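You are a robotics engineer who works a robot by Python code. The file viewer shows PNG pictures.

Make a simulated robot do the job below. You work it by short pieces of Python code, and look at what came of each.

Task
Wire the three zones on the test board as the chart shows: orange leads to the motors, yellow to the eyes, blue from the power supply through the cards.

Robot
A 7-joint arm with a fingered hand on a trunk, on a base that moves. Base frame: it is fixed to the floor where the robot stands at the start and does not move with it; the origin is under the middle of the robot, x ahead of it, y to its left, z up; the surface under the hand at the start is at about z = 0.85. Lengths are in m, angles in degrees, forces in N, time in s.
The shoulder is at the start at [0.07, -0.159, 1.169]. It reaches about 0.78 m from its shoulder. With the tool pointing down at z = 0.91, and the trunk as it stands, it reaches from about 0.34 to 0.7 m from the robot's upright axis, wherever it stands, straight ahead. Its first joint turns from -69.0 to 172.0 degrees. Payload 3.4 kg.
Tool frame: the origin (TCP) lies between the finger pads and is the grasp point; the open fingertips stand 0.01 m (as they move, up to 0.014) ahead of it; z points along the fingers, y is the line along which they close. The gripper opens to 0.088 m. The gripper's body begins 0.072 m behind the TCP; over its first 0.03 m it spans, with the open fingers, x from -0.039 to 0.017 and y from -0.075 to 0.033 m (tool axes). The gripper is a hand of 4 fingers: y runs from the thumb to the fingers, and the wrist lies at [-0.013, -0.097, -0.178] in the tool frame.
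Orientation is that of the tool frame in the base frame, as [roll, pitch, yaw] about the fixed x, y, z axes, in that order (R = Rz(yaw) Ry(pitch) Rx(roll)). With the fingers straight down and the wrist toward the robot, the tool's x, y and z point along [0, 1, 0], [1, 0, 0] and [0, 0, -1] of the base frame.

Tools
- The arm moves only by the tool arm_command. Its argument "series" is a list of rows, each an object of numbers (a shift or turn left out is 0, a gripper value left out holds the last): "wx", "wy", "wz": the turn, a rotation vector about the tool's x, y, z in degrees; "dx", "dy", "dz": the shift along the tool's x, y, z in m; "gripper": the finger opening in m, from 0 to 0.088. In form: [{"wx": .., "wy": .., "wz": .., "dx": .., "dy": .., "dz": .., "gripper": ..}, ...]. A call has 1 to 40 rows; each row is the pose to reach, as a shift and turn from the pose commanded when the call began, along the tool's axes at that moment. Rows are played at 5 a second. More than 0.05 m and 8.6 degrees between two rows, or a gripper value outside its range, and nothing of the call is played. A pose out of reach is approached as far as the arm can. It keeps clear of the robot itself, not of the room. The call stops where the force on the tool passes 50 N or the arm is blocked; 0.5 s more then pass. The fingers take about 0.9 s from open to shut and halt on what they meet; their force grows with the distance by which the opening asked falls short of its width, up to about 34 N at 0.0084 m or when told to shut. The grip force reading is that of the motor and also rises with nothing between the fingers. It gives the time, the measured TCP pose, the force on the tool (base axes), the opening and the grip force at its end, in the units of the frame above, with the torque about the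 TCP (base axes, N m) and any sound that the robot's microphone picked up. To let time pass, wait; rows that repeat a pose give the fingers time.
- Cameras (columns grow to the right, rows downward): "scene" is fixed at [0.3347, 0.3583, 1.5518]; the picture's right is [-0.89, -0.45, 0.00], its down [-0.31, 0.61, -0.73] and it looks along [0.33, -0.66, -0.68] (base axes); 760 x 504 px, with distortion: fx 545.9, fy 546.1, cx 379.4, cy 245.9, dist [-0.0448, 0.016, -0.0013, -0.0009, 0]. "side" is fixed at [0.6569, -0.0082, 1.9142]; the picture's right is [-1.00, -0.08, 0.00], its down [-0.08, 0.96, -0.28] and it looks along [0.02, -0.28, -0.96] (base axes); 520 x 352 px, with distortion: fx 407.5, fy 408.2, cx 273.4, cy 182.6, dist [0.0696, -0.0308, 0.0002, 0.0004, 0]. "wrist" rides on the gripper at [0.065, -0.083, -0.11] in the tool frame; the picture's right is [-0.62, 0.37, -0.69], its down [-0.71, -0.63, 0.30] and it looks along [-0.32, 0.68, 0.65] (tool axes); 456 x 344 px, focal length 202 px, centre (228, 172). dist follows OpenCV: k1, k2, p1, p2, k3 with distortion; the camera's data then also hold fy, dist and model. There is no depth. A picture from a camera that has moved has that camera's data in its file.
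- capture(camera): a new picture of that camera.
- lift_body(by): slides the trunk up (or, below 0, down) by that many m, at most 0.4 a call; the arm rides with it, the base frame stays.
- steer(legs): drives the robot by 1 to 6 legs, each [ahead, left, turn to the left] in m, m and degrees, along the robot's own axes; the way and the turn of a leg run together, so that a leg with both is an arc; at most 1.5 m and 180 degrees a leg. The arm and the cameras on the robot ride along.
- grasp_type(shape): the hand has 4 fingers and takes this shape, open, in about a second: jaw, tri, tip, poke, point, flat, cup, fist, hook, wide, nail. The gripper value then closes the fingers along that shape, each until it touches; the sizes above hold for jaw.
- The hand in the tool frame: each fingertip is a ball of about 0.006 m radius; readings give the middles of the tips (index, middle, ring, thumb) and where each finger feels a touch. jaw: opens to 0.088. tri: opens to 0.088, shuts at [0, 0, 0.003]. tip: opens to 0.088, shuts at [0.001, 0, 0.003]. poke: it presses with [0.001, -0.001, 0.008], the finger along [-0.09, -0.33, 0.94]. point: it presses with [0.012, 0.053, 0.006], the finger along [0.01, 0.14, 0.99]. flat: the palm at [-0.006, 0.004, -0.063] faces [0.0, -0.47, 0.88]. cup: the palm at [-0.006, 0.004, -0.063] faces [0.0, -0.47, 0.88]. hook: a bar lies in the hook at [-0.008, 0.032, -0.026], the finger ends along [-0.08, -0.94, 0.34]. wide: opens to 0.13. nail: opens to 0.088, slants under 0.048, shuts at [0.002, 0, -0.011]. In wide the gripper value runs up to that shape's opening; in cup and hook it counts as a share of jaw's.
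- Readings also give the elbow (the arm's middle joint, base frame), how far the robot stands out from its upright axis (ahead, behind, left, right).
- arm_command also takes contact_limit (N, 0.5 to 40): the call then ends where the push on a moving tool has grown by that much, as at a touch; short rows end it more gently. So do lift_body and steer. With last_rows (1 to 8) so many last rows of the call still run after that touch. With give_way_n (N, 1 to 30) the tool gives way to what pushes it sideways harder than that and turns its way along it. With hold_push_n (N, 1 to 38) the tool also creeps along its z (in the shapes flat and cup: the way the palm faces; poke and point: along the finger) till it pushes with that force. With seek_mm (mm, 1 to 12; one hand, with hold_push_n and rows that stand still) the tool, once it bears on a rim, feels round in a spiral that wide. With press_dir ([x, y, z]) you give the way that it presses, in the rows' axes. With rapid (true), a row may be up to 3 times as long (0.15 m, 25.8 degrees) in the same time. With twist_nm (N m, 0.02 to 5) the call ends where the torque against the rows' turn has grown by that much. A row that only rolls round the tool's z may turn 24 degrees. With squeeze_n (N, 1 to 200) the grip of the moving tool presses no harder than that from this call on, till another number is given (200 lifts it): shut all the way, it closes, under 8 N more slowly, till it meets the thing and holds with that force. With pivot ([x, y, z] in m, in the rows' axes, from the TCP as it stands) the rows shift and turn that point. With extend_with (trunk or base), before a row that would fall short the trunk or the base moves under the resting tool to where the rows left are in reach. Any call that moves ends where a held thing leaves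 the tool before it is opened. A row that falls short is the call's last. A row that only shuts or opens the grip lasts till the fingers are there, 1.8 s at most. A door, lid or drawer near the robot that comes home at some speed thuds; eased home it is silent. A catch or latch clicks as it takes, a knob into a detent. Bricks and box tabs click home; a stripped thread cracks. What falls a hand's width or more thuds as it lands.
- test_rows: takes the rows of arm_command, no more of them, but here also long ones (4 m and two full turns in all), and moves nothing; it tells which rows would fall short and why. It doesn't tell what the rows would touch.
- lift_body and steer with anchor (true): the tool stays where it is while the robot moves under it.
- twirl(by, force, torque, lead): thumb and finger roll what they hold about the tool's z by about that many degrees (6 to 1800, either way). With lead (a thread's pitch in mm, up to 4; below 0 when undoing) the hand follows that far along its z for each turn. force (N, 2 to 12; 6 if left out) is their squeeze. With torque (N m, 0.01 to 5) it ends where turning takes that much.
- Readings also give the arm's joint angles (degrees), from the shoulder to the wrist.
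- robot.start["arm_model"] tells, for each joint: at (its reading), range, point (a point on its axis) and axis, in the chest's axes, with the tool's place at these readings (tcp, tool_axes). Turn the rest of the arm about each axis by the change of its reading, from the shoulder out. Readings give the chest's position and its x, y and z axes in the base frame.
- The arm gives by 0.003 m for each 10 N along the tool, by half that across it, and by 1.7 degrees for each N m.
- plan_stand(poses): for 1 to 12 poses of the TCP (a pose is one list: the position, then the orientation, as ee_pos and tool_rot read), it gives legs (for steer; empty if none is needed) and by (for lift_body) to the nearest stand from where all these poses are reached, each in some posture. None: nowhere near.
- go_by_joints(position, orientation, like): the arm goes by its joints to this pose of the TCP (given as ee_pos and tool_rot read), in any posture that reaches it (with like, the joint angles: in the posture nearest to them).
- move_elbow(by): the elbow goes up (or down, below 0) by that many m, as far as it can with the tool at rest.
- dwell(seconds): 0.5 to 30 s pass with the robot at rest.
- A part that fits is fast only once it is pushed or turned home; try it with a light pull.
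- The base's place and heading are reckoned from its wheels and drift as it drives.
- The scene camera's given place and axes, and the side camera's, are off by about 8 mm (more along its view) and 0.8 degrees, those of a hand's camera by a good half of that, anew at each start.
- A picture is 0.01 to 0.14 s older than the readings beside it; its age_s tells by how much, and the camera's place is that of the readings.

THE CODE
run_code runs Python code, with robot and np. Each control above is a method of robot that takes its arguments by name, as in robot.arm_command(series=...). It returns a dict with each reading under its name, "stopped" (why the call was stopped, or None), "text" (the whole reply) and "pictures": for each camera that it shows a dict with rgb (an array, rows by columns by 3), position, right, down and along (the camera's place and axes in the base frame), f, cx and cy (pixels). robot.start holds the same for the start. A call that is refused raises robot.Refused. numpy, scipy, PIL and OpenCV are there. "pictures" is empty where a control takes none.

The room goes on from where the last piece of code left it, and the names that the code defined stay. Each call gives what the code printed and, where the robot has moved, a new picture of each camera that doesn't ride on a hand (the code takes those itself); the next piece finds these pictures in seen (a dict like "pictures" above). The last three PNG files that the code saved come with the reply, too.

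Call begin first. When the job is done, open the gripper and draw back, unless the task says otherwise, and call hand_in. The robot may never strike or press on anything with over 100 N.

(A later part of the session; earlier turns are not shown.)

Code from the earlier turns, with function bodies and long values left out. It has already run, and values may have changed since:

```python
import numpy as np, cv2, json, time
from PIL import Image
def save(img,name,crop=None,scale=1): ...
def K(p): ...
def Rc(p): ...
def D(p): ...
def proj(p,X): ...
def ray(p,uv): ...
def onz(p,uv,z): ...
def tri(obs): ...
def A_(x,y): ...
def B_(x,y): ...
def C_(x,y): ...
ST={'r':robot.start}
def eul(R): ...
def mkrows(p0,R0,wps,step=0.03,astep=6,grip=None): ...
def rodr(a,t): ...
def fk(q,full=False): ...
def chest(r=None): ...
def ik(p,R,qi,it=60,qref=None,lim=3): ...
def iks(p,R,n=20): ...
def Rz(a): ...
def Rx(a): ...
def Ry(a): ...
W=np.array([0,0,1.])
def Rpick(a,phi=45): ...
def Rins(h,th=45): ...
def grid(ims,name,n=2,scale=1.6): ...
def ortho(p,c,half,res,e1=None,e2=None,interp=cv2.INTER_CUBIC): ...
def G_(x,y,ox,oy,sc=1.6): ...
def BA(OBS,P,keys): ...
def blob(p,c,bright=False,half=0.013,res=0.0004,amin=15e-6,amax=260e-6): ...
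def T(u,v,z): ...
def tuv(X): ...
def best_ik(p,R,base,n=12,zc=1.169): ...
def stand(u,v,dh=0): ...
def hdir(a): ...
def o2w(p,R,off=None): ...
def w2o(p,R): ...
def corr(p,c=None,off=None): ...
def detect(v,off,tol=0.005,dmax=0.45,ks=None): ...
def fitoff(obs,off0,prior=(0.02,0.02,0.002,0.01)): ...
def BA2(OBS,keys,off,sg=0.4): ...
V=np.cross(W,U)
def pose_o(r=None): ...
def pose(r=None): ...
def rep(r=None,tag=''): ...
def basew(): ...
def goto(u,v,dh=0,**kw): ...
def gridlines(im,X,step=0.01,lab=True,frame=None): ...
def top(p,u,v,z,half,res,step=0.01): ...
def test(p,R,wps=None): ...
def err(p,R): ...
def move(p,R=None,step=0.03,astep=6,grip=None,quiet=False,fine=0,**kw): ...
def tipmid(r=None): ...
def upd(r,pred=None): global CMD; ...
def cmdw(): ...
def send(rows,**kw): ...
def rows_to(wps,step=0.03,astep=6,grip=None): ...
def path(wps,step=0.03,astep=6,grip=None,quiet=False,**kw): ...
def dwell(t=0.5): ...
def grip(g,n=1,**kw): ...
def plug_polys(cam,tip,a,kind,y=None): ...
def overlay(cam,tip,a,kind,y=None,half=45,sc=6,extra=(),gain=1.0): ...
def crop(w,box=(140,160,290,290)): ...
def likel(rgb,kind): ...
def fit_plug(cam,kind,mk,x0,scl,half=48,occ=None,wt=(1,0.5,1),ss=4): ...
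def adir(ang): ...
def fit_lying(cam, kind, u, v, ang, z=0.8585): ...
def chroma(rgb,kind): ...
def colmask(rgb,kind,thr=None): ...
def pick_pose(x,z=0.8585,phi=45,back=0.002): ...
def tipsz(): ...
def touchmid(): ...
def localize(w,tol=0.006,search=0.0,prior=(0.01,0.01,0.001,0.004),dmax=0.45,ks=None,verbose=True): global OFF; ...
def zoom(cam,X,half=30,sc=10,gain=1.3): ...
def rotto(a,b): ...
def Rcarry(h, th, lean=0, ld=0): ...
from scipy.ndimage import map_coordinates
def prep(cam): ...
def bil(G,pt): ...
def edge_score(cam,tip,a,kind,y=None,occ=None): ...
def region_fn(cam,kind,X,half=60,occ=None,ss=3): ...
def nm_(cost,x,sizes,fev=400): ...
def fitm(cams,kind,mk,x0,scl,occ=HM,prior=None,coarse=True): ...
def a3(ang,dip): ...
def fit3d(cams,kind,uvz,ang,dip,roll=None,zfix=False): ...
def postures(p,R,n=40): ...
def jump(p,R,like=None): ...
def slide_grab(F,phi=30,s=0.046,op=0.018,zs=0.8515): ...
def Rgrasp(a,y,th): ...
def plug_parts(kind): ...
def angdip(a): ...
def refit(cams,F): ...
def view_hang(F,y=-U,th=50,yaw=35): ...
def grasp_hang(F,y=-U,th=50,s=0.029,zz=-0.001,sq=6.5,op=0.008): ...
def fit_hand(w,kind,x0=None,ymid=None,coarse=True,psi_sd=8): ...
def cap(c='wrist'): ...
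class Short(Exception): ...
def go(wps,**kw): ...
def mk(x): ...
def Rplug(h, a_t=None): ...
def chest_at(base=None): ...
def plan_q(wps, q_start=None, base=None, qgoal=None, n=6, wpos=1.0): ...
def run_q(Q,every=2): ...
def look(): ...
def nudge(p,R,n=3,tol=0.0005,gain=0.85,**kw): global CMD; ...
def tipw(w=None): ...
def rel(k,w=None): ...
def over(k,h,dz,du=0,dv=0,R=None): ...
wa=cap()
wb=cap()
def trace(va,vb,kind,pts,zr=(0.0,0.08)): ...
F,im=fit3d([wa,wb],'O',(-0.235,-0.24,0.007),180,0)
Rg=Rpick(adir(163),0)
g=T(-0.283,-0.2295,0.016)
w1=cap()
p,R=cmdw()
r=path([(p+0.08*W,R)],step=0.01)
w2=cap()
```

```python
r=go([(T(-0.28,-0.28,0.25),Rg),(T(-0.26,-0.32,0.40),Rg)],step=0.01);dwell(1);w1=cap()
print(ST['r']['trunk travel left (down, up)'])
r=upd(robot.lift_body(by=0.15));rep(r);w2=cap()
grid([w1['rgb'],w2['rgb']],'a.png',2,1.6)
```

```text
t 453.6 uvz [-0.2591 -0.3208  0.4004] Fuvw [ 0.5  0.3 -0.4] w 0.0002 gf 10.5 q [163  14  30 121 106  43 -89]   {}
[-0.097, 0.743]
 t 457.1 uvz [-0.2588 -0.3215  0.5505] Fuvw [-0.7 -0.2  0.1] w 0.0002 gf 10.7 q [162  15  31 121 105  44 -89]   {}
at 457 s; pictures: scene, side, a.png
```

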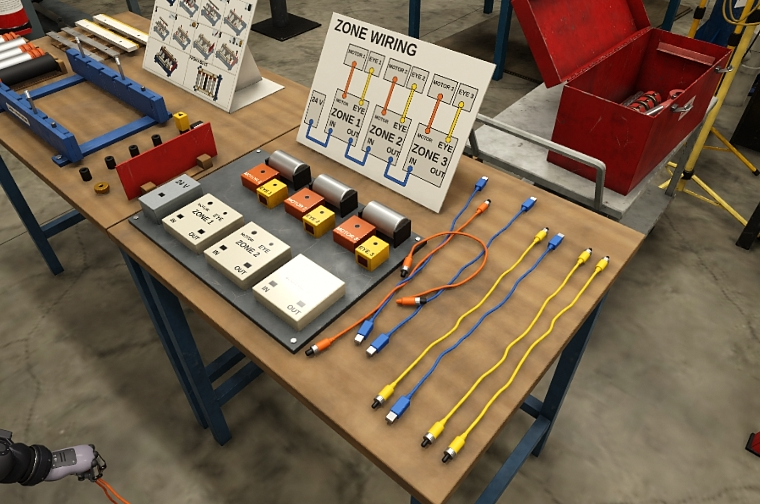

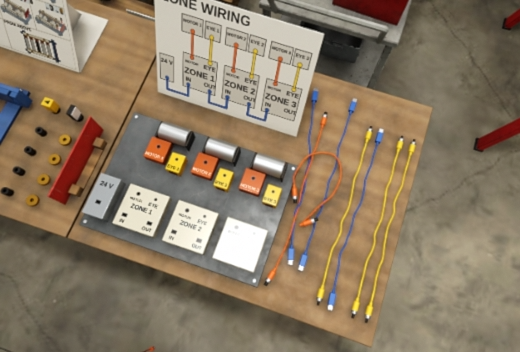

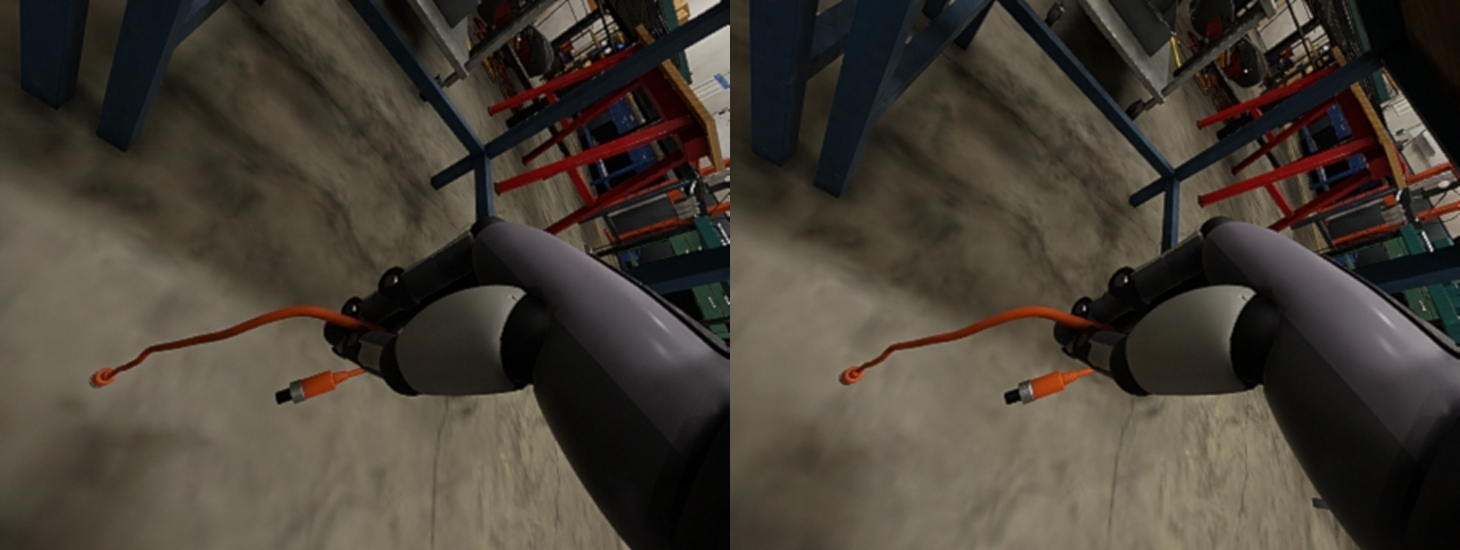

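```python
r=upd(robot.lift_body(by=0.3));r=upd(robot.lift_body(by=0.28));rep(r);print(r['trunk travel left (down, up)'])
Rl=Rpick(adir(120),0)
PL=plan_q([(T(-0.22,-0.34,1.2),Rpick(adir(140),-10)),(T(-0.2,-0.33,1.31),Rpick(adir(130),-20))])
print(test(None,None,[(T(-0.22,-0.34,1.2),Rpick(adir(140),0)),(T(-0.2,-0.33,1.31),Rpick(adir(130),0))]))
w=cap();save(w['rgb'],'a.png',None,1.5)
```

```text
t 468.7 uvz [-0.2578 -0.3211  1.1303] Fuvw [-0.4 -0.1 -0.9] w 0.0002 gf 10.2 q [162  15  31 121 105  44 -89]   {}
[-0.827, 0.013]
cost 0.5 end [ 158.   11.   42.   81.  118.  103. -106.] max err [0.0001 0.0622] end err [0.     0.0113]
cost 61.4 end [ 158.   11.   42.   81.  -62. -103.   74.] max err [0.0023 3.631 ] end err [0.     0.0113]
every row is in reach
at 469 s; pictures: scene, side, a.png
```

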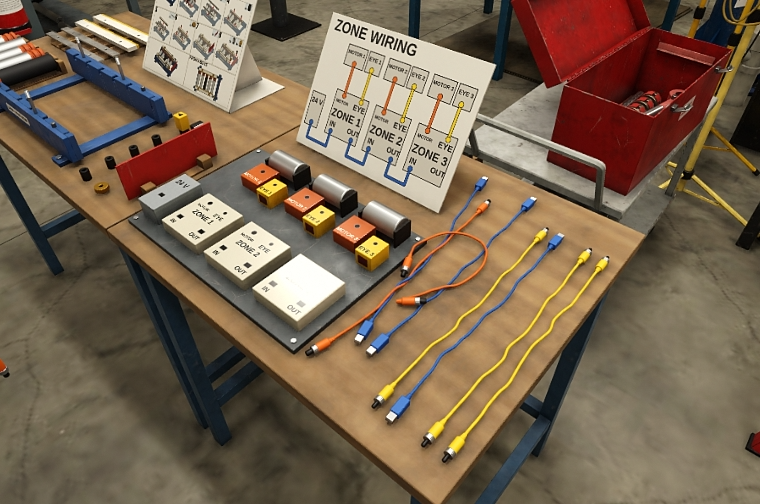

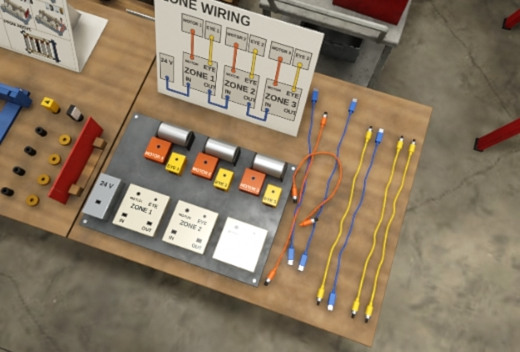

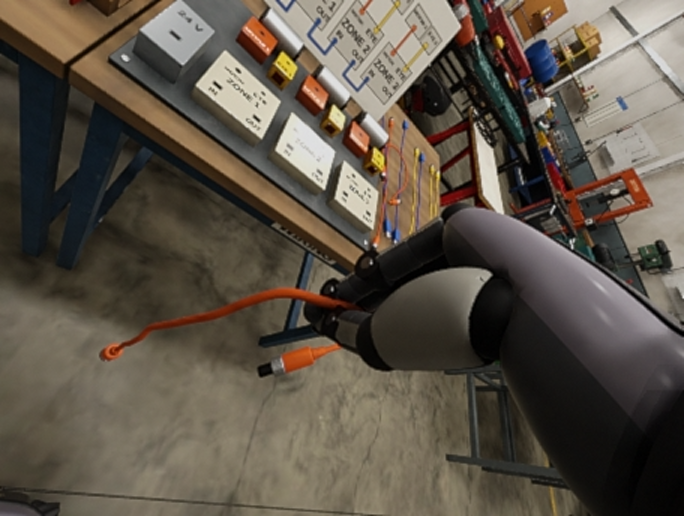

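```python
Rl=Rpick(adir(200),0)
r=go([(T(-0.26,-0.38,1.16),Rl)],step=0.012)
goto(-0.33,-0.55)
w=cap();w=localize(w,search=0.03,dmax=0.7)
r=go([(T(-0.27,-0.12,1.15),Rl),(T(-0.25,0.0,1.09),Rl)],step=0.012)
goto(-0.33,-0.42,anchor=True)
r=go([(T(-0.21,0.10,1.03),Rl)],step=0.012)
w=cap();w=localize(w,search=0.018);save(w['rgb'],'a.png',None,1.5)
```

```text
t 471.9 uvz [-0.2602 -0.3806  1.1594] Fuvw [-0.3  0.4 -0.5] w 0.0002 gf 10.4 q [ 154   52   50  132   99   54 -128]   {}
base [-0.329 -0.549  0.   ] -107.15300454578085 None
loc ['PS', 'Z1M', 'Z1E', 'Z1I', 'Z1O', 'M1', 'E1'] rms 0.13 d uvz [ 2.3 -3.5 -0.5] dyaw -0.09
 t 479.6 uvz [-0.2517 -0.0018  1.0904] Fuvw [-0.1 -0.6 -0.8] w 0.0002 gf 10.3 q [ 130   35   50  101   96   40 -139]   {}
base [-0.3273 -0.425   0.    ] -107.64613867314455 None
 t 485.8 uvz [-0.2086  0.1008  1.0303] Fuvw [ 0.3 -0.1  0.1] w 0.0002 gf 9.8 q [ 130   41   40  110   83   33 -132]   {}
loc ['Z1M', 'Z1E', 'Z1O', 'Z2M', 'Z2E', 'Z2I', 'Z2O', 'Z3M', 'M1', 'E1', 'M2'] rms 0.61 d uvz [ 0.7  2.5 -0.5] dyaw -0.10
at 486 s; pictures: scene, side, a.png
```

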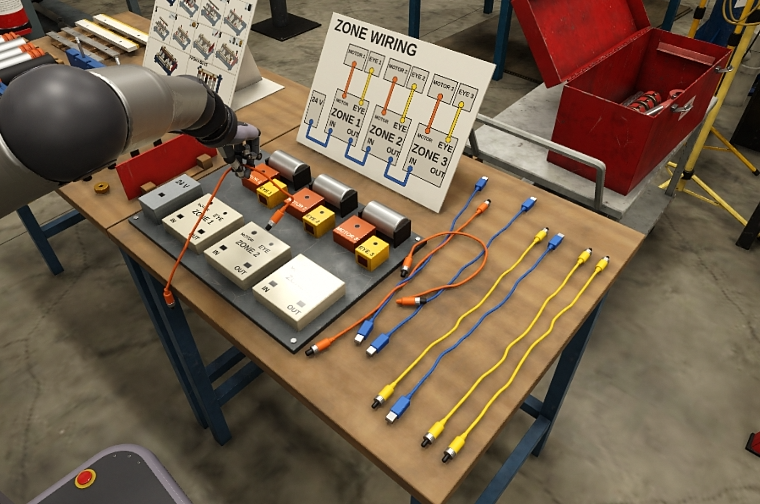

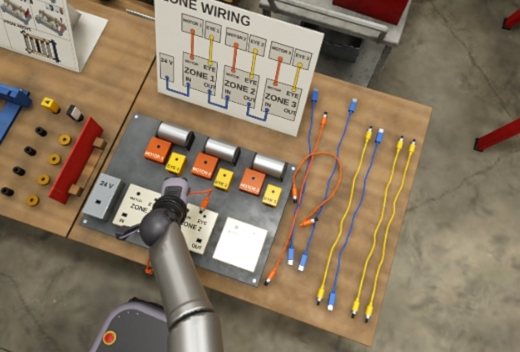

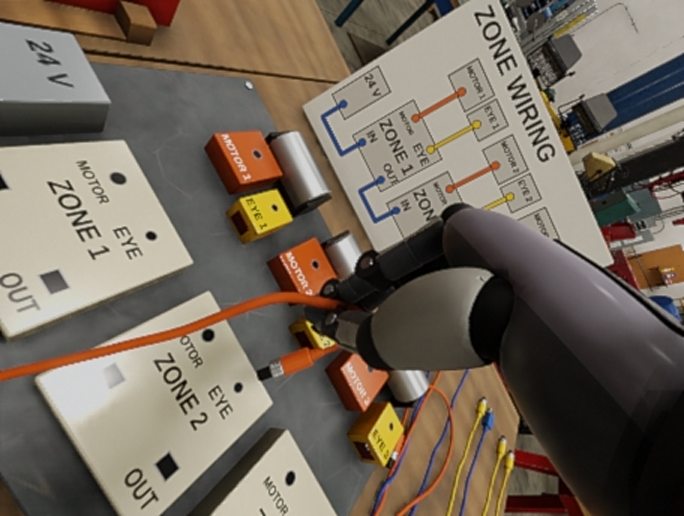

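```python
r=go([(T(-0.175,0.15,1.01),Rl),(T(-0.165,0.165,0.96),Rl)],step=0.012)
r=go([(T(-0.16,0.17,0.915),Rl)],step=0.008,contact_limit=3)
w=cap();c=cap('scene');save(w['rgb'],'a.png',None,1.5)
```

```text
t 490.8 uvz [-0.1643  0.1667  0.9589] Fuvw [ 0.2  0.7 -0.2] w 0.0002 gf 9.2 q [ 114   39   42   90   92   24 -150]   {}
 t 493.2 uvz [-0.1597  0.17    0.9141] Fuvw [ 0.3 -1.3  0.6] w 0.0002 gf 10.1 q [ 108   36   40   85   88   19 -148]   {}
at 493 s; pictures: scene, side, a.png
```

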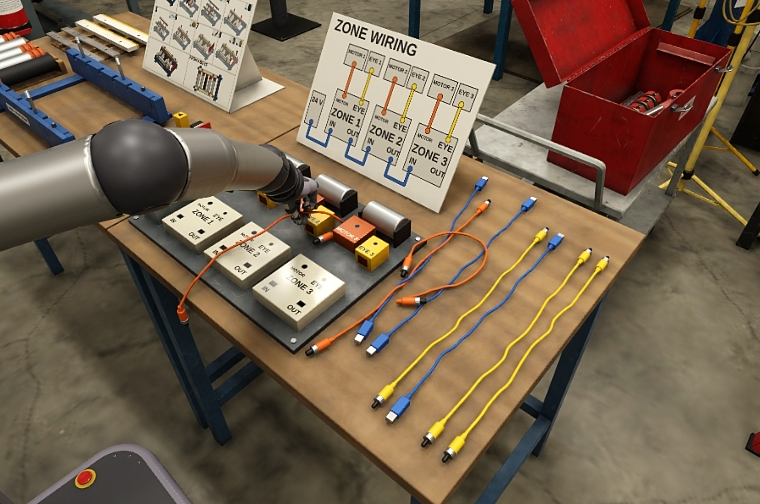

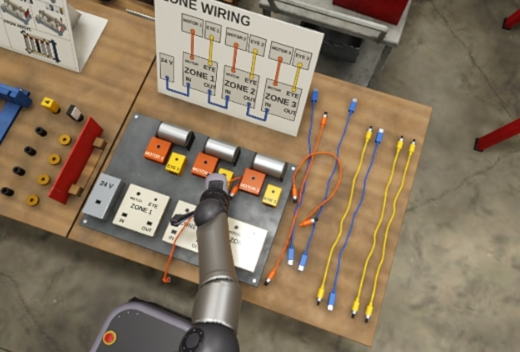

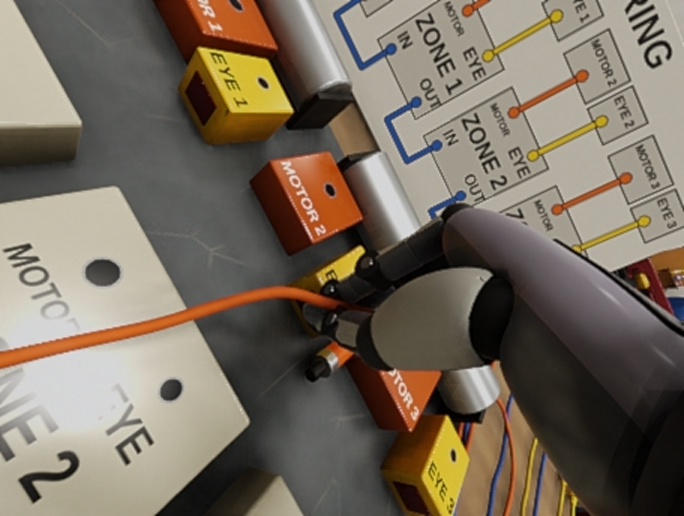

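```python
r=go([(T(-0.145,0.175,0.905),Rl)],step=0.006,contact_limit=3)
grip(0.012,2);dwell(1);grip(0.025,2);dwell(1)
r=go([(T(-0.145,0.17,0.96),Rl),(T(-0.17,0.08,1.02),Rl)],step=0.012)
r=jump(T(-0.2,-0.05,0.98),Rpick(-V,0))
goto(-0.36,-0.50)
r=go([(T(-0.22,-0.08,0.89),Rpick(-V,-5))]);wa=cap();wa=localize(wa,search=0.012)
save(wa['rgb'],'a.png',None,1.5)
```

```text
t 494.4 uvz [-0.146   0.1752  0.9054] Fuvw [-1.  -0.4  0.6] w 0.0002 gf 9.9 q [ 105   38   42   82   92   19 -155]   {}
 t 502.4 uvz [-0.1711  0.0809  1.0222] Fuvw [-0.1 -0.7  0. ] w 0.0253 gf 0.1 q [ 133   51   37  115   79   34 -135]   {'heard': 'thud, thud, thud'}
jump t 505.8 uvz [-0.2011 -0.0501  0.9804] Fuvw [ 0.1  0.  -1. ] w 0.0253 gf 0.0 q [133  57  30 121 -41 -39 -70]   {}
base [-0.3619 -0.5002  0.    ] -107.44835274622507 None
 t 508.6 uvz [-0.2235 -0.0817  0.8882] Fuvw [-0.3  0.1 -0.1] w 0.0253 gf 0.1 q [111  52  37 108 -39 -30 -84]   {}
loc ['Z2M', 'Z2I'] rms 0.20 d uvz [ 1.  -1.3 -0.7] dyaw 0.06
at 509 s; pictures: scene, side, a.png
```

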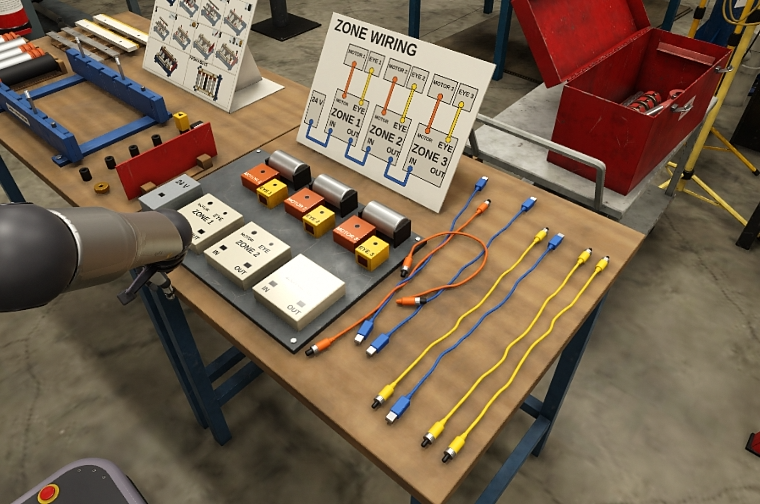

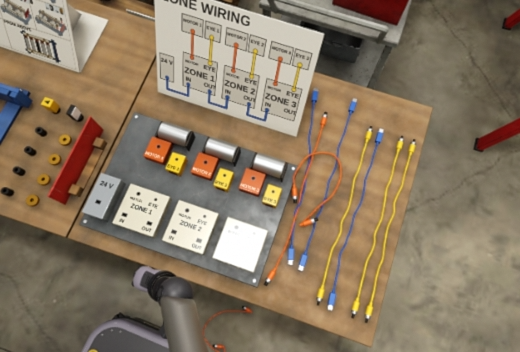

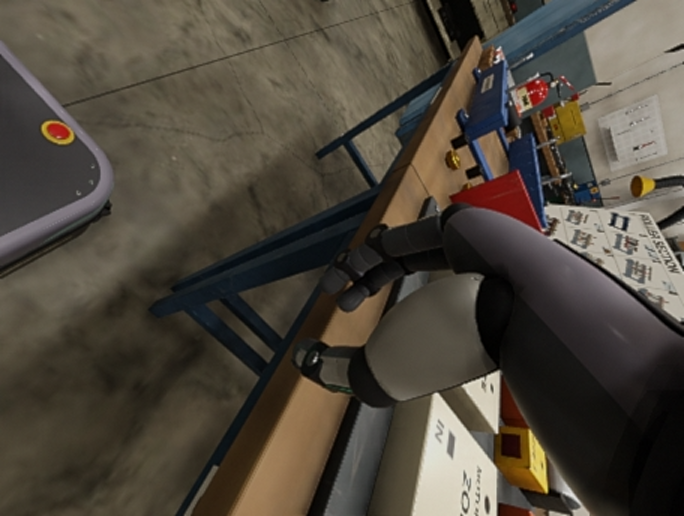

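```python
r=go([(T(-0.02,-0.2,0.9),Rpick(-V,10))]);w=cap();d=cap('side')
save(w['rgb'],'a.png',None,2)
Image.fromarray(top(d,-0.1,-0.15,0.005,(0.3,0.22),0.0007,0.05)).save('b.png');print(tuv([*basew()[:2],0]))
```

```text
t 510.9 uvz [-0.0158 -0.1995  0.9011] Fuvw [ 0.5  1.4 -0.6] w 0.0253 gf 0.1 q [135  90  22  98 -54 -76 -94]   {}
[-0.3603 -0.5017  0.    ]
at 511 s; pictures: scene, side, a.png, b.png
```

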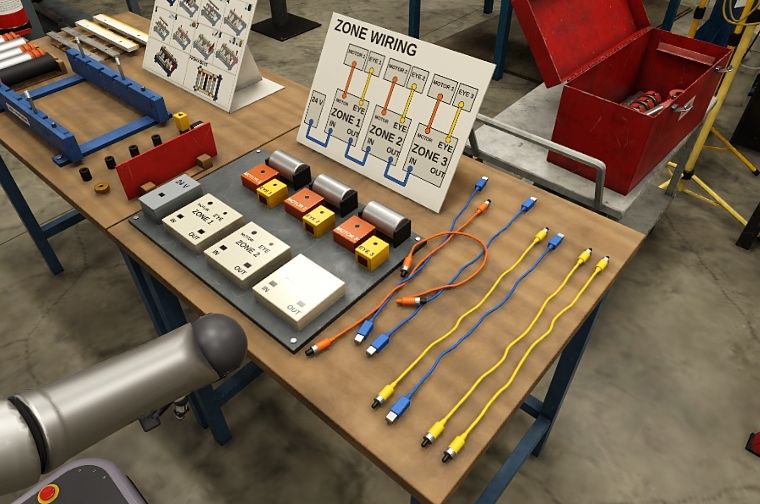

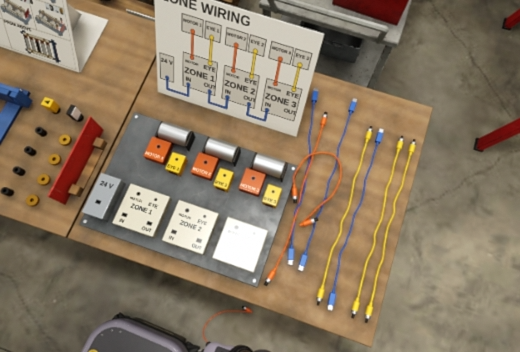

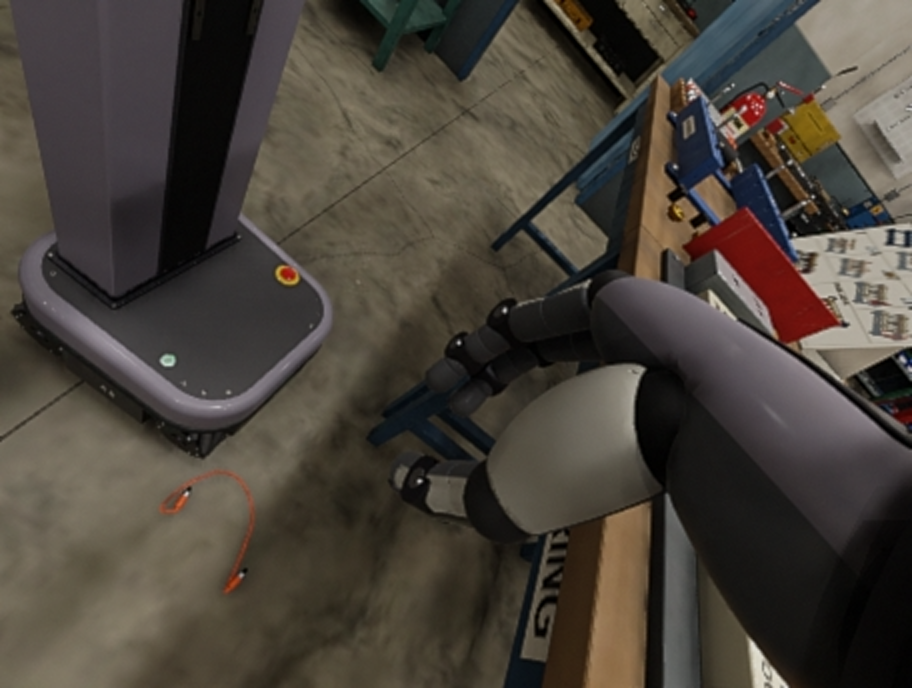

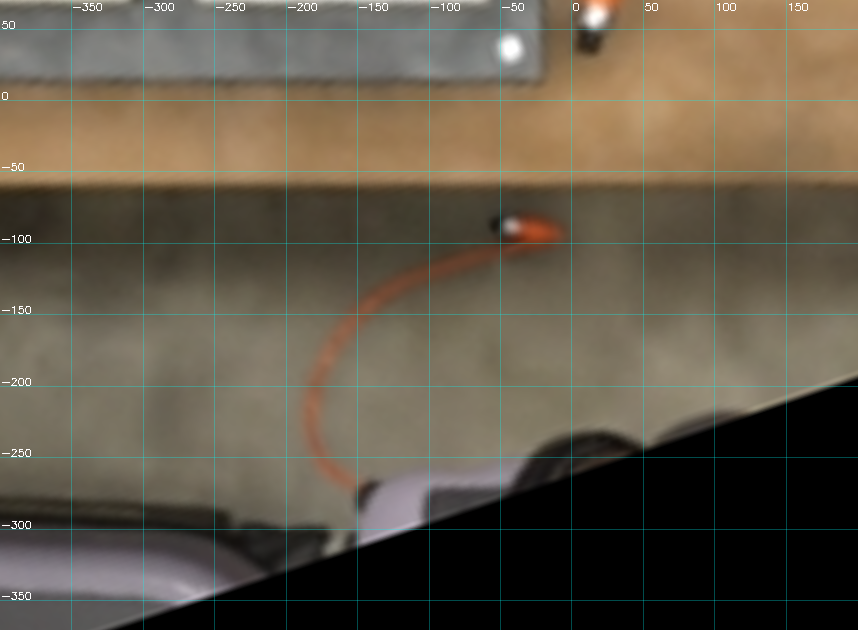

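```python
r=upd(robot.steer(legs=[[-0.30,0,0]]));b=basew();print(tuv([b[0],b[1],0]),r['stopped'])
r=go([(T(-0.08,-0.38,0.9),Rpick(adir(-150),0))])
goto(-0.25,-0.80)
r=upd(robot.lift_body(by=-0.38));r=upd(robot.lift_body(by=-0.33));rep(r)
r=go([(T(-0.04,-0.33,0.12),Rpick(adir(180),10))]);wa=cap()
r=go([(T(-0.08,-0.25,0.11),Rpick(adir(-125),10))]);wb=cap()
grid([wa['rgb'],wb['rgb']],'a.png',2,1.6)
```

```text
[-0.3759 -0.797   0.    ] None
 t 516.1 uvz [-0.081  -0.381   0.8985] Fuvw [-0.2  0.2 -0.2] w 0.0253 gf 0.0 q [131  86  23 115 -94 -28  -7]   {}
base [-0.2472 -0.7982  0.    ] -107.68918001688391 None
 t 528.5 uvz [ 0.0463 -0.3825  0.1899] Fuvw [ 0.5  0.5 -0.2] w 0.0253 gf 0.2 q [128  86  26 114 -94 -29  -7]   {}
 t 530.3 uvz [-0.0413 -0.331   0.1193] Fuvw [ 0.1  0.  -0.4] w 0.0253 gf 0.1 q [  86   63   56  109 -152  -30   87]   {}
 t 533.8 uvz [-0.079  -0.252   0.1076] Fuvw [ 0.  -0.1  0.1] w 0.0253 gf 0.1 q [  96   17   10   59 -138   42   76]   {}
at 534 s; pictures: scene, side, a.png
```

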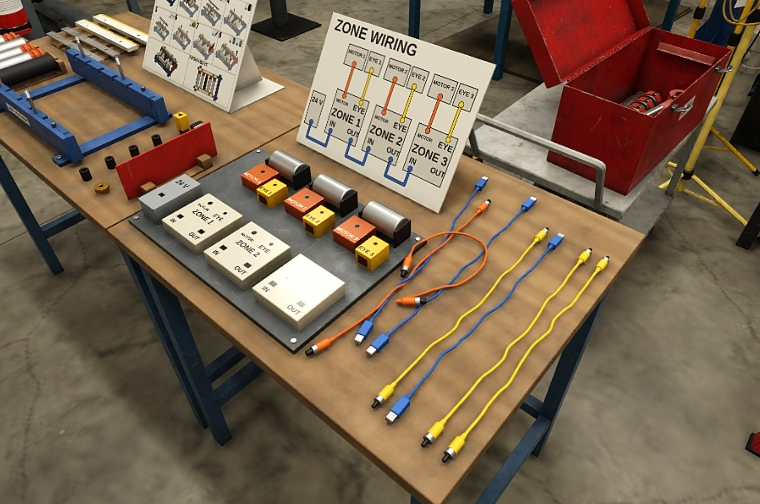

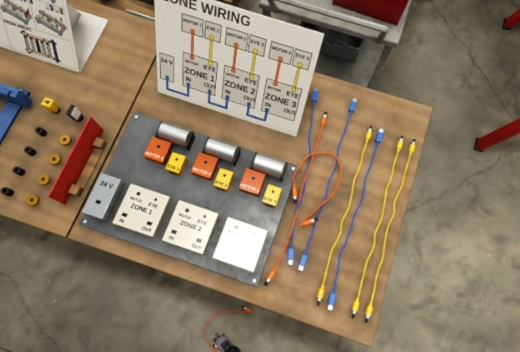

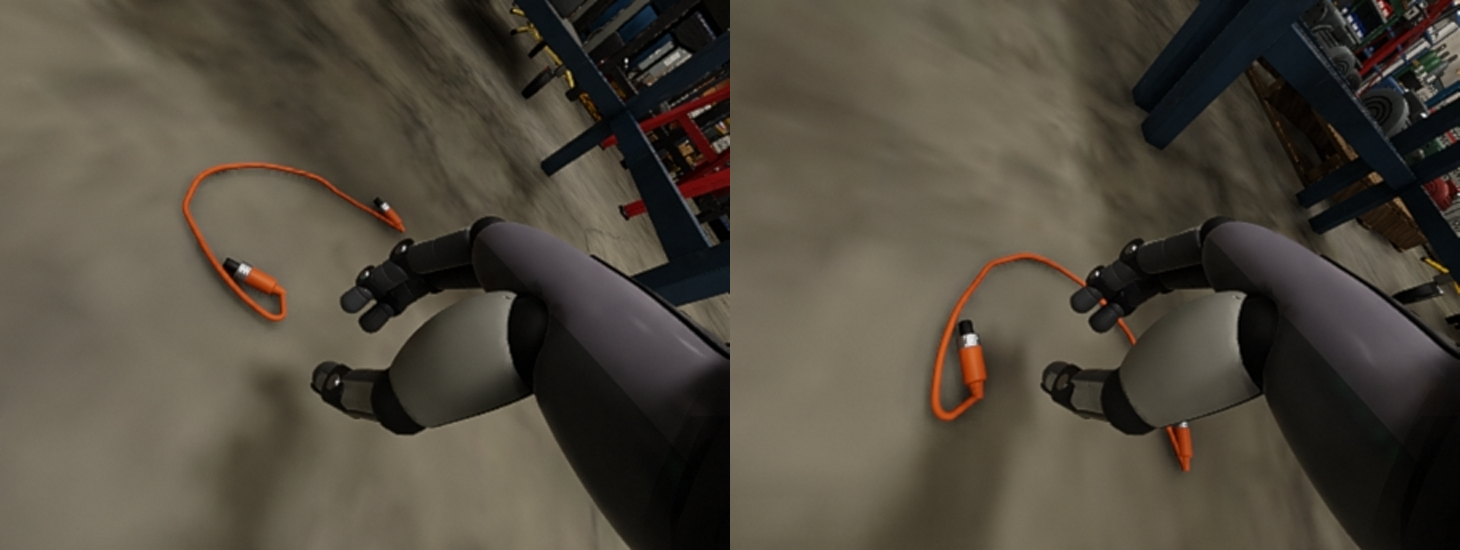

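```python
CT=trace(wa,wb,'O',[np.array(q)/1.6 for q in [(283,305),(270,317),(245,297),(222,271),(203,243),(186,207),(195,181),(225,166),(270,166),(318,178)]],zr=(-0.005,0.035))
F,im=fit3d([wa,wb],'O',tuv(tri([(wa,(256/1.6,278/1.6)),(wb,(242/1.6,360/1.6))])[0]),170,0);Image.fromarray(im).save('a.png')
```

```text
[176. 191.] [-0.064  -0.2774  0.0155] 74
[169. 197.] [-0.0665 -0.2905  0.0165] 77
[153. 186.] [-0.0888 -0.2904  0.0145] 73
[139. 169.] [-0.1128 -0.2862  0.0165] 69
[126. 152.] [-0.1366 -0.2763  0.0125] 63
[116. 129.] [-0.166  -0.2584  0.0085] 56
[122. 113.] [-0.1765 -0.2358  0.011 ] 55
[141. 104.] [-0.1719 -0.209   0.0165] 47
[169. 104.] [-0.1579 -0.1481 -0.005 ] 17
[199. 112.] [-0.1139 -0.1372  0.0165] 48
fit3d O centre [-0.0931 -0.2713  0.0125] ang -168.0 dip 1.0 y [-0.2075  0.9782 -0.0071] score 803
at 534 s; pictures: a.png
```

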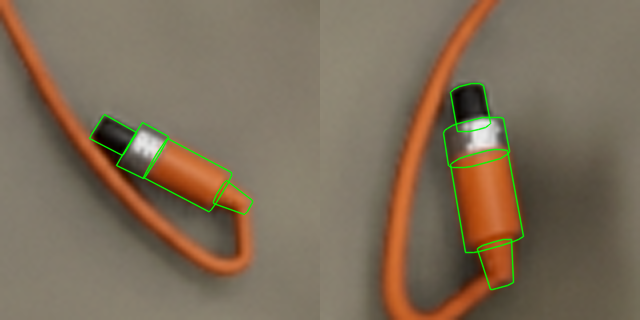

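```python
r=go([(T(-0.10,-0.23,0.12),Rpick(adir(-150),0))])
r=jump(T(-0.10,-0.24,0.13),Rpick(adir(160),0))
r=go([(T(-0.12,-0.22,0.07),Rpick(adir(150),0))]);wa=cap()
r=go([(T(-0.11,-0.17,0.07),Rpick(adir(-135),0))]);wb=cap()
grid([wa['rgb'],wb['rgb']],'a.png',2,1.6)
ims=[top(v,-0.12,-0.2,0.0075,(0.1,0.12),0.0004,0.02) for v in (wa,wb)];Image.fromarray(np.hstack(ims+[((ims[0].astype(int)+ims[1])//2).astype(np.uint8)])).save('b.png')
```

```text
t 535.4 uvz [-0.0996 -0.2293  0.1201] Fuvw [ 0.  -0.1  0. ] w 0.0253 gf 0.2 q [ 101   24   26   80 -124    0   66]   {}
jump t 539.2 uvz [-0.1009 -0.2398  0.1288] Fuvw [-0.7 -0.2  0.4] w 0.0253 gf 0.0 q [ 92  28  47  87  45  49 -71]   {}
 t 540.5 uvz [-0.1194 -0.2197  0.0707] Fuvw [0.  1.4 0.4] w 0.0253 gf 0.1 q [ 80  15  48  67  49  50 -66]   {}
 t 543.9 uvz [-0.1074 -0.1701  0.0707] Fuvw [-0.1  0.1  0.3] w 0.0253 gf 0.0 q [ 72   3   0  18  49 -39 -86]   {}
at 544 s; pictures: scene, side, a.png, b.png
```

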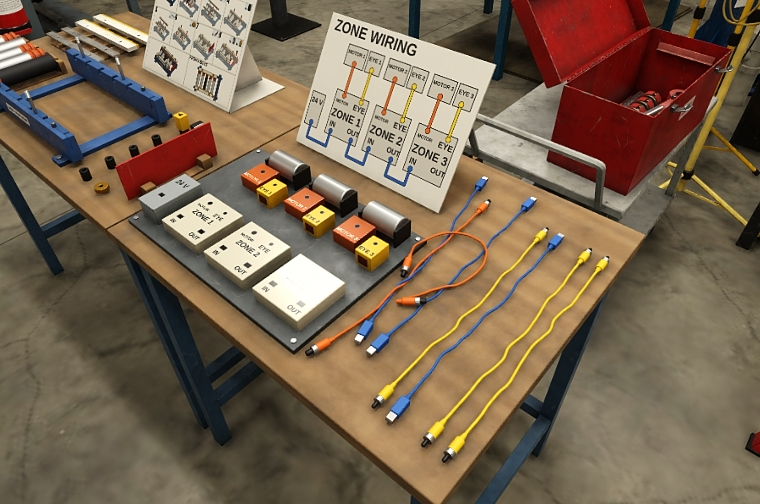

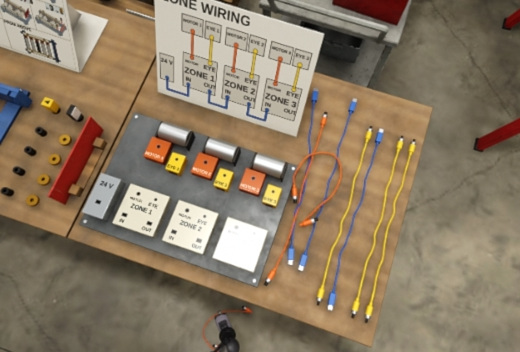

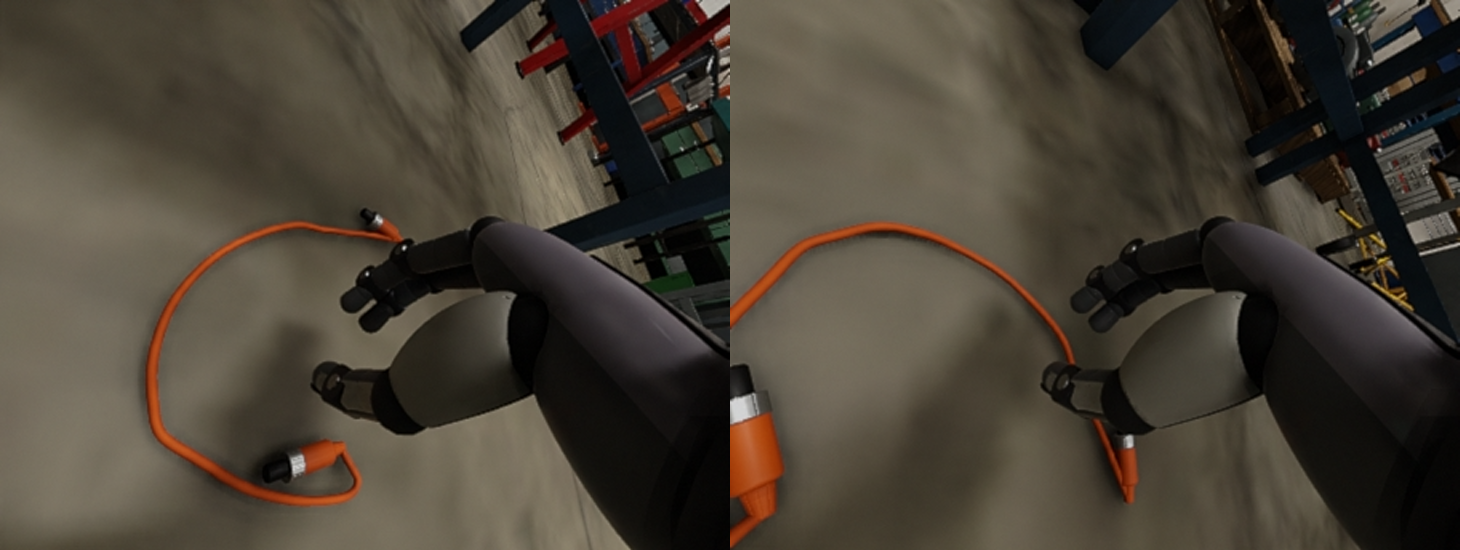

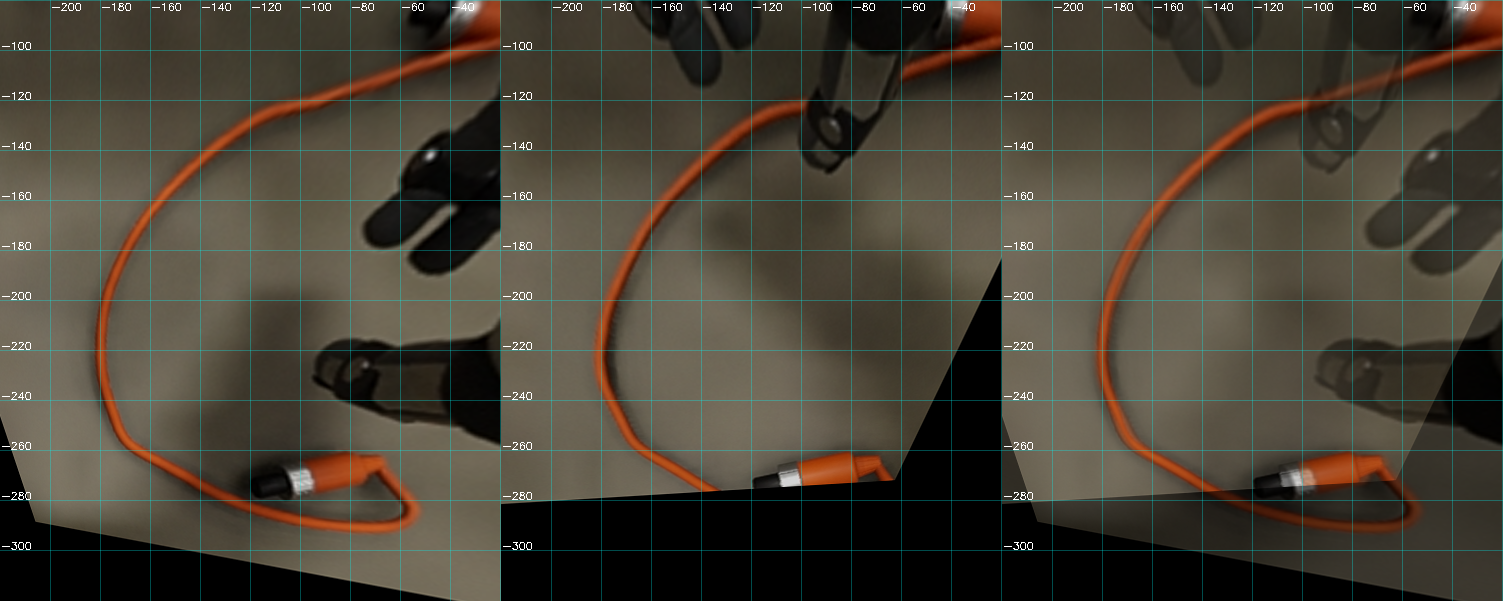

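```python
r=go([(T(-0.12,-0.24,0.09),Rpick(adir(170),0))])
Rg=Rpick(adir(152),0);g=T(-0.1385,-0.2748,0.013)
r=go([(g+0.03*W,Rg)],grip=0.016);e=nudge(g+0.03*W,Rg,n=1)
r=move(g-0.006*W,Rg,step=0.004,contact_limit=4);print(tipsz());w0=cap()
r=grip(0.0,2,squeeze_n=10);rep(r);print(r['fingertips']);w1=cap()
p,R=cmdw();r=path([(p+0.05*W,R)],step=0.006);w2=cap()
grid([crop(w0),crop(w1),crop(w2)],'a.png',3,3.5)
```

```text
t 546.4 uvz [-0.1204 -0.2409  0.0908] Fuvw [ 0.7  0.1 -0.7] w 0.0253 gf 0.0 q [ 77  30  61  82  34  47 -84]   {}
 t 547.7 uvz [-0.136  -0.2748  0.0439] Fuvw [ 0.5 -0.7  0.6] w 0.0176 gf 0.1 q [ 69  24  63  78  31  61 -65]   {}
e 3.6mm 0.1deg t 551.0 uvz [-0.1405 -0.2745  0.01  ] Fuvw [ 0.4 -0.7  1.1] w 0.0174 gf 0.2 q [ 65  19  62  70  29  57 -64] STOP: stopped in row 9: the force on the tool changed by as much as was asked; the commanded pose now lies on the row's line, as far along as the tool got {'stopped in row 9': "the force on the tool changed by as much as was asked; the commanded pose now lies on the row's line, as far along as the tool got"}
[array([-0.1405, -0.2592,  0.0067]), array([-0.147 , -0.2865,  0.0077])]
 t 552.4 uvz [-0.1407 -0.2764  0.0103] Fuvw [-0.2 -0.9  1. ] w 0.0 gf 10.3 q [ 65  19  62  70  29  57 -64]   {'mean force': [-0.48, -0.17, 1.1], 'touch': [None, [-0.0091, 0.0014, 0.0102], None, [0.0031, -0.0137, 0.0108]]}
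[[0.0077, 0.0025, 0.004], [-0.007, 0.003, 0.0037], [-0.0208, -0.0064, -0.047], [-0.0001, -0.0097, 0.0031]]
 t 555.0 uvz [-0.1402 -0.2752  0.0604] Fuvw [ 1.  -0.2 -0.9] w 0.0 gf 10.1 q [ 72  24  62  82  32  62 -65]   {}
at 555 s; pictures: scene, side, a.png
```

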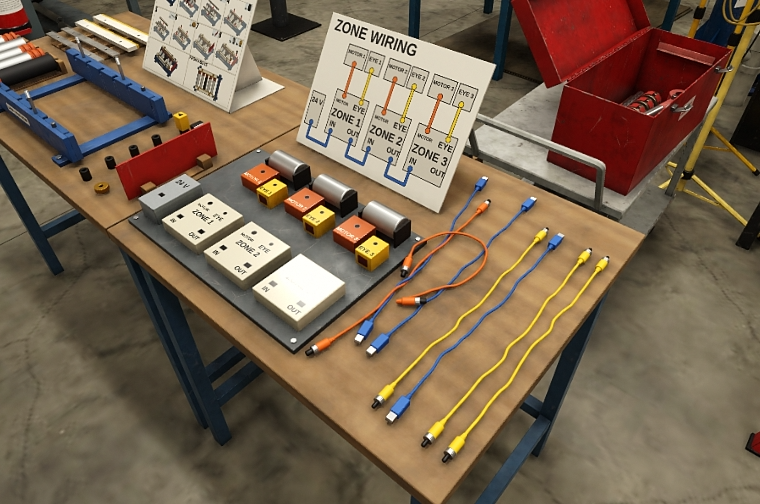

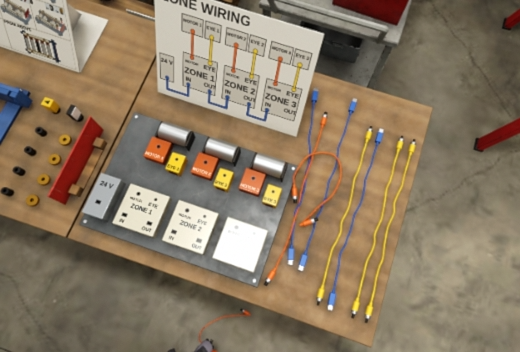

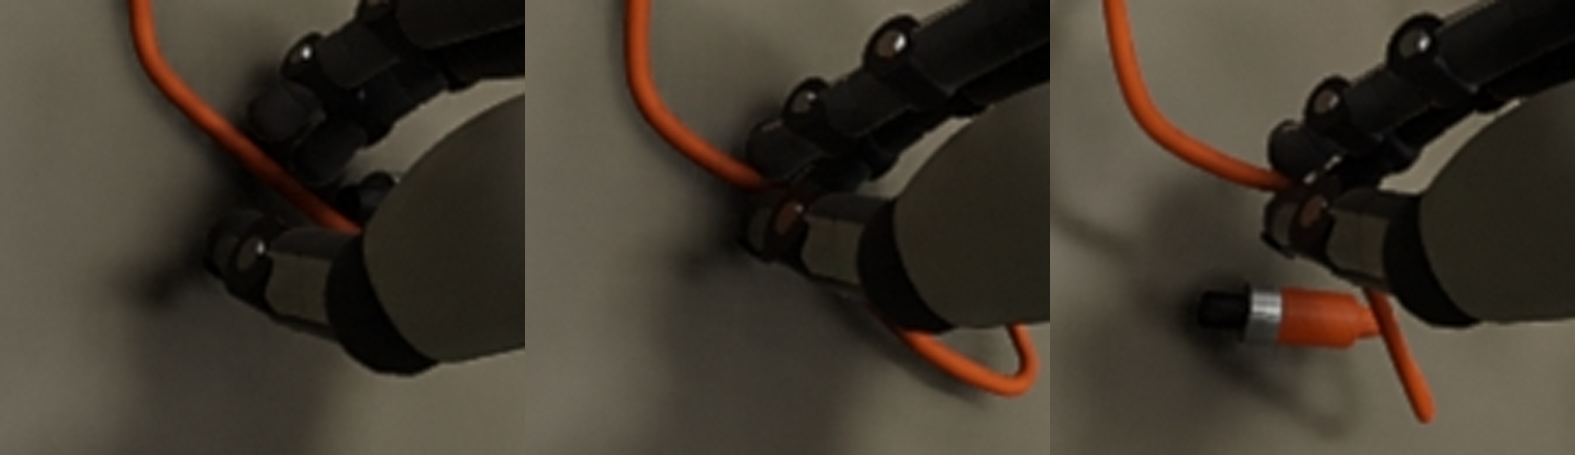

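```python
r=go([(T(-0.14,-0.31,0.25),Rg),(T(-0.12,-0.33,0.42),Rg)],step=0.015);print(r['fingertips']);w1=cap()
r=dwell(2);rep(r);print(r['fingertips']);w2=cap()
grid([(255*(crop(v)/255.)**0.6).astype(np.uint8) for v in (w1,w2)],'b.png',2,4);save(w2['rgb'],'a.png',None,1.5)
```

```text
t 560.7 uvz [-0.1214 -0.3296  0.4204] Fuvw [-0.5 -0.7  0. ] w 0.0 gf 10.4 q [112  47  82 120  70  94 -84]   {}
[[0.0092, 0.0021, 0.003], [-0.0064, 0.0037, 0.0036], [-0.0207, -0.0031, -0.055], [0.0007, -0.0087, 0.0031]]
 t 562.9 uvz [-0.1215 -0.3297  0.4202] Fuvw [-0.2  0.8 -0.6] w 0.0 gf 10.0 q [112  47  82 120  70  94 -84]   {'mean force': [-0.14, 0.01, -0.52]}
[[0.0092, 0.0021, 0.003], [-0.0064, 0.0037, 0.0036], [-0.0207, -0.0031, -0.055], [0.0007, -0.0087, 0.0031]]
at 563 s; pictures: scene, side, b.png, a.png
```

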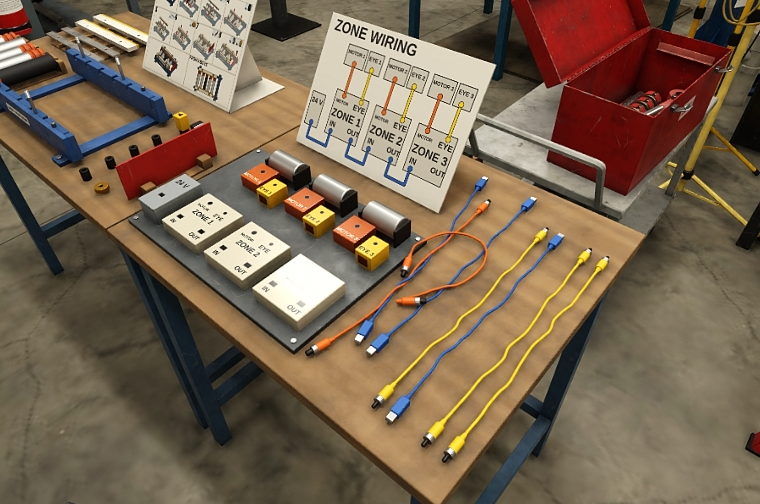

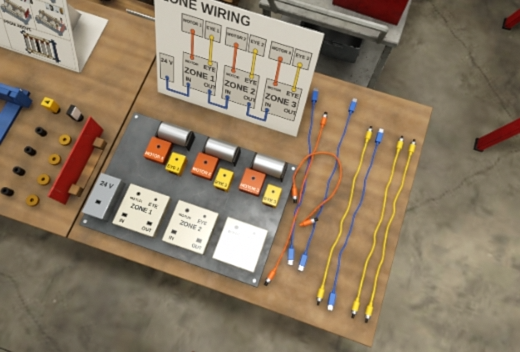

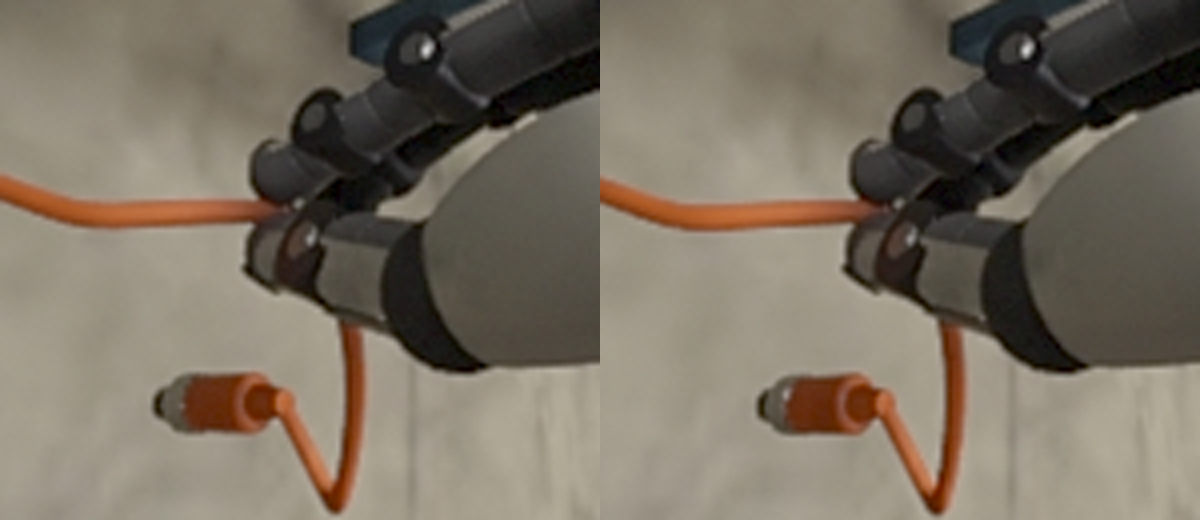

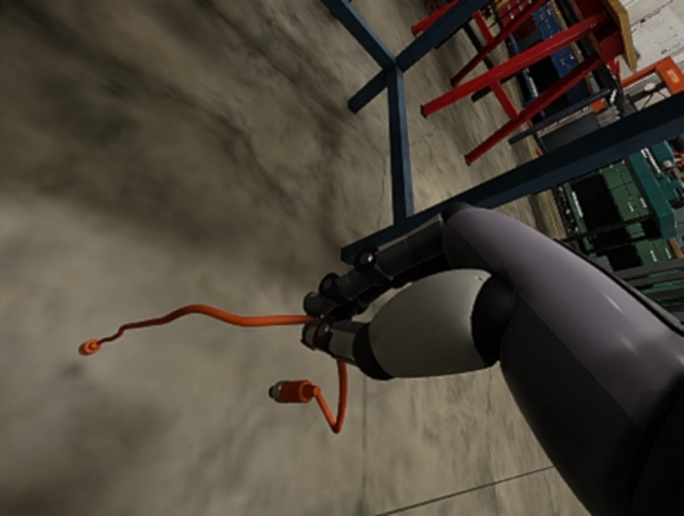

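```python
r=upd(robot.lift_body(by=0.36));r=upd(robot.lift_body(by=0.36));rep(r);print(r['trunk travel left (down, up)'],r['fingertips'])
Rl=Rpick(adir(195),0)
r=go([(T(-0.06,-0.38,1.26),Rpick(adir(185),0))],step=0.015)
goto(0.04,-0.62);goto(0.08,-0.40)
w=cap();save(w['rgb'],'a.png',None,1.5);rep()
```

```text
t 575.9 uvz [-0.1199 -0.3297  1.1206] Fuvw [-0.3  0.1 -0.2] w 0.0 gf 10.1 q [111  47  83 120  70  95 -84]   {'out of reach, approached as far as the arm can': 'row 1'}
[-0.84, 0.0] [[0.0092, 0.0021, 0.003], [-0.0064, 0.0037, 0.0036], [-0.0207, -0.0031, -0.055], [0.001, -0.0081, 0.0033]]
 t 579.5 uvz [-0.0623 -0.3817  1.2618] Fuvw [-1.4  0.7  0.3] w 0.0 gf 10.0 q [ 125   66   96  118   94   91 -133]   {}
base [ 0.0316 -0.6291  0.    ] -108.18918001688391 None
base [ 0.0771 -0.4023  0.    ] -108.0891800168839 None
 t 584.4 uvz [0.2661 0.0153 1.2622] Fuvw [ 0.1  0.2 -0.5] w 0.0 gf 9.9 q [ 125   66   96  118   94   90 -134]   {}
at 585 s; pictures: scene, side, a.png
```

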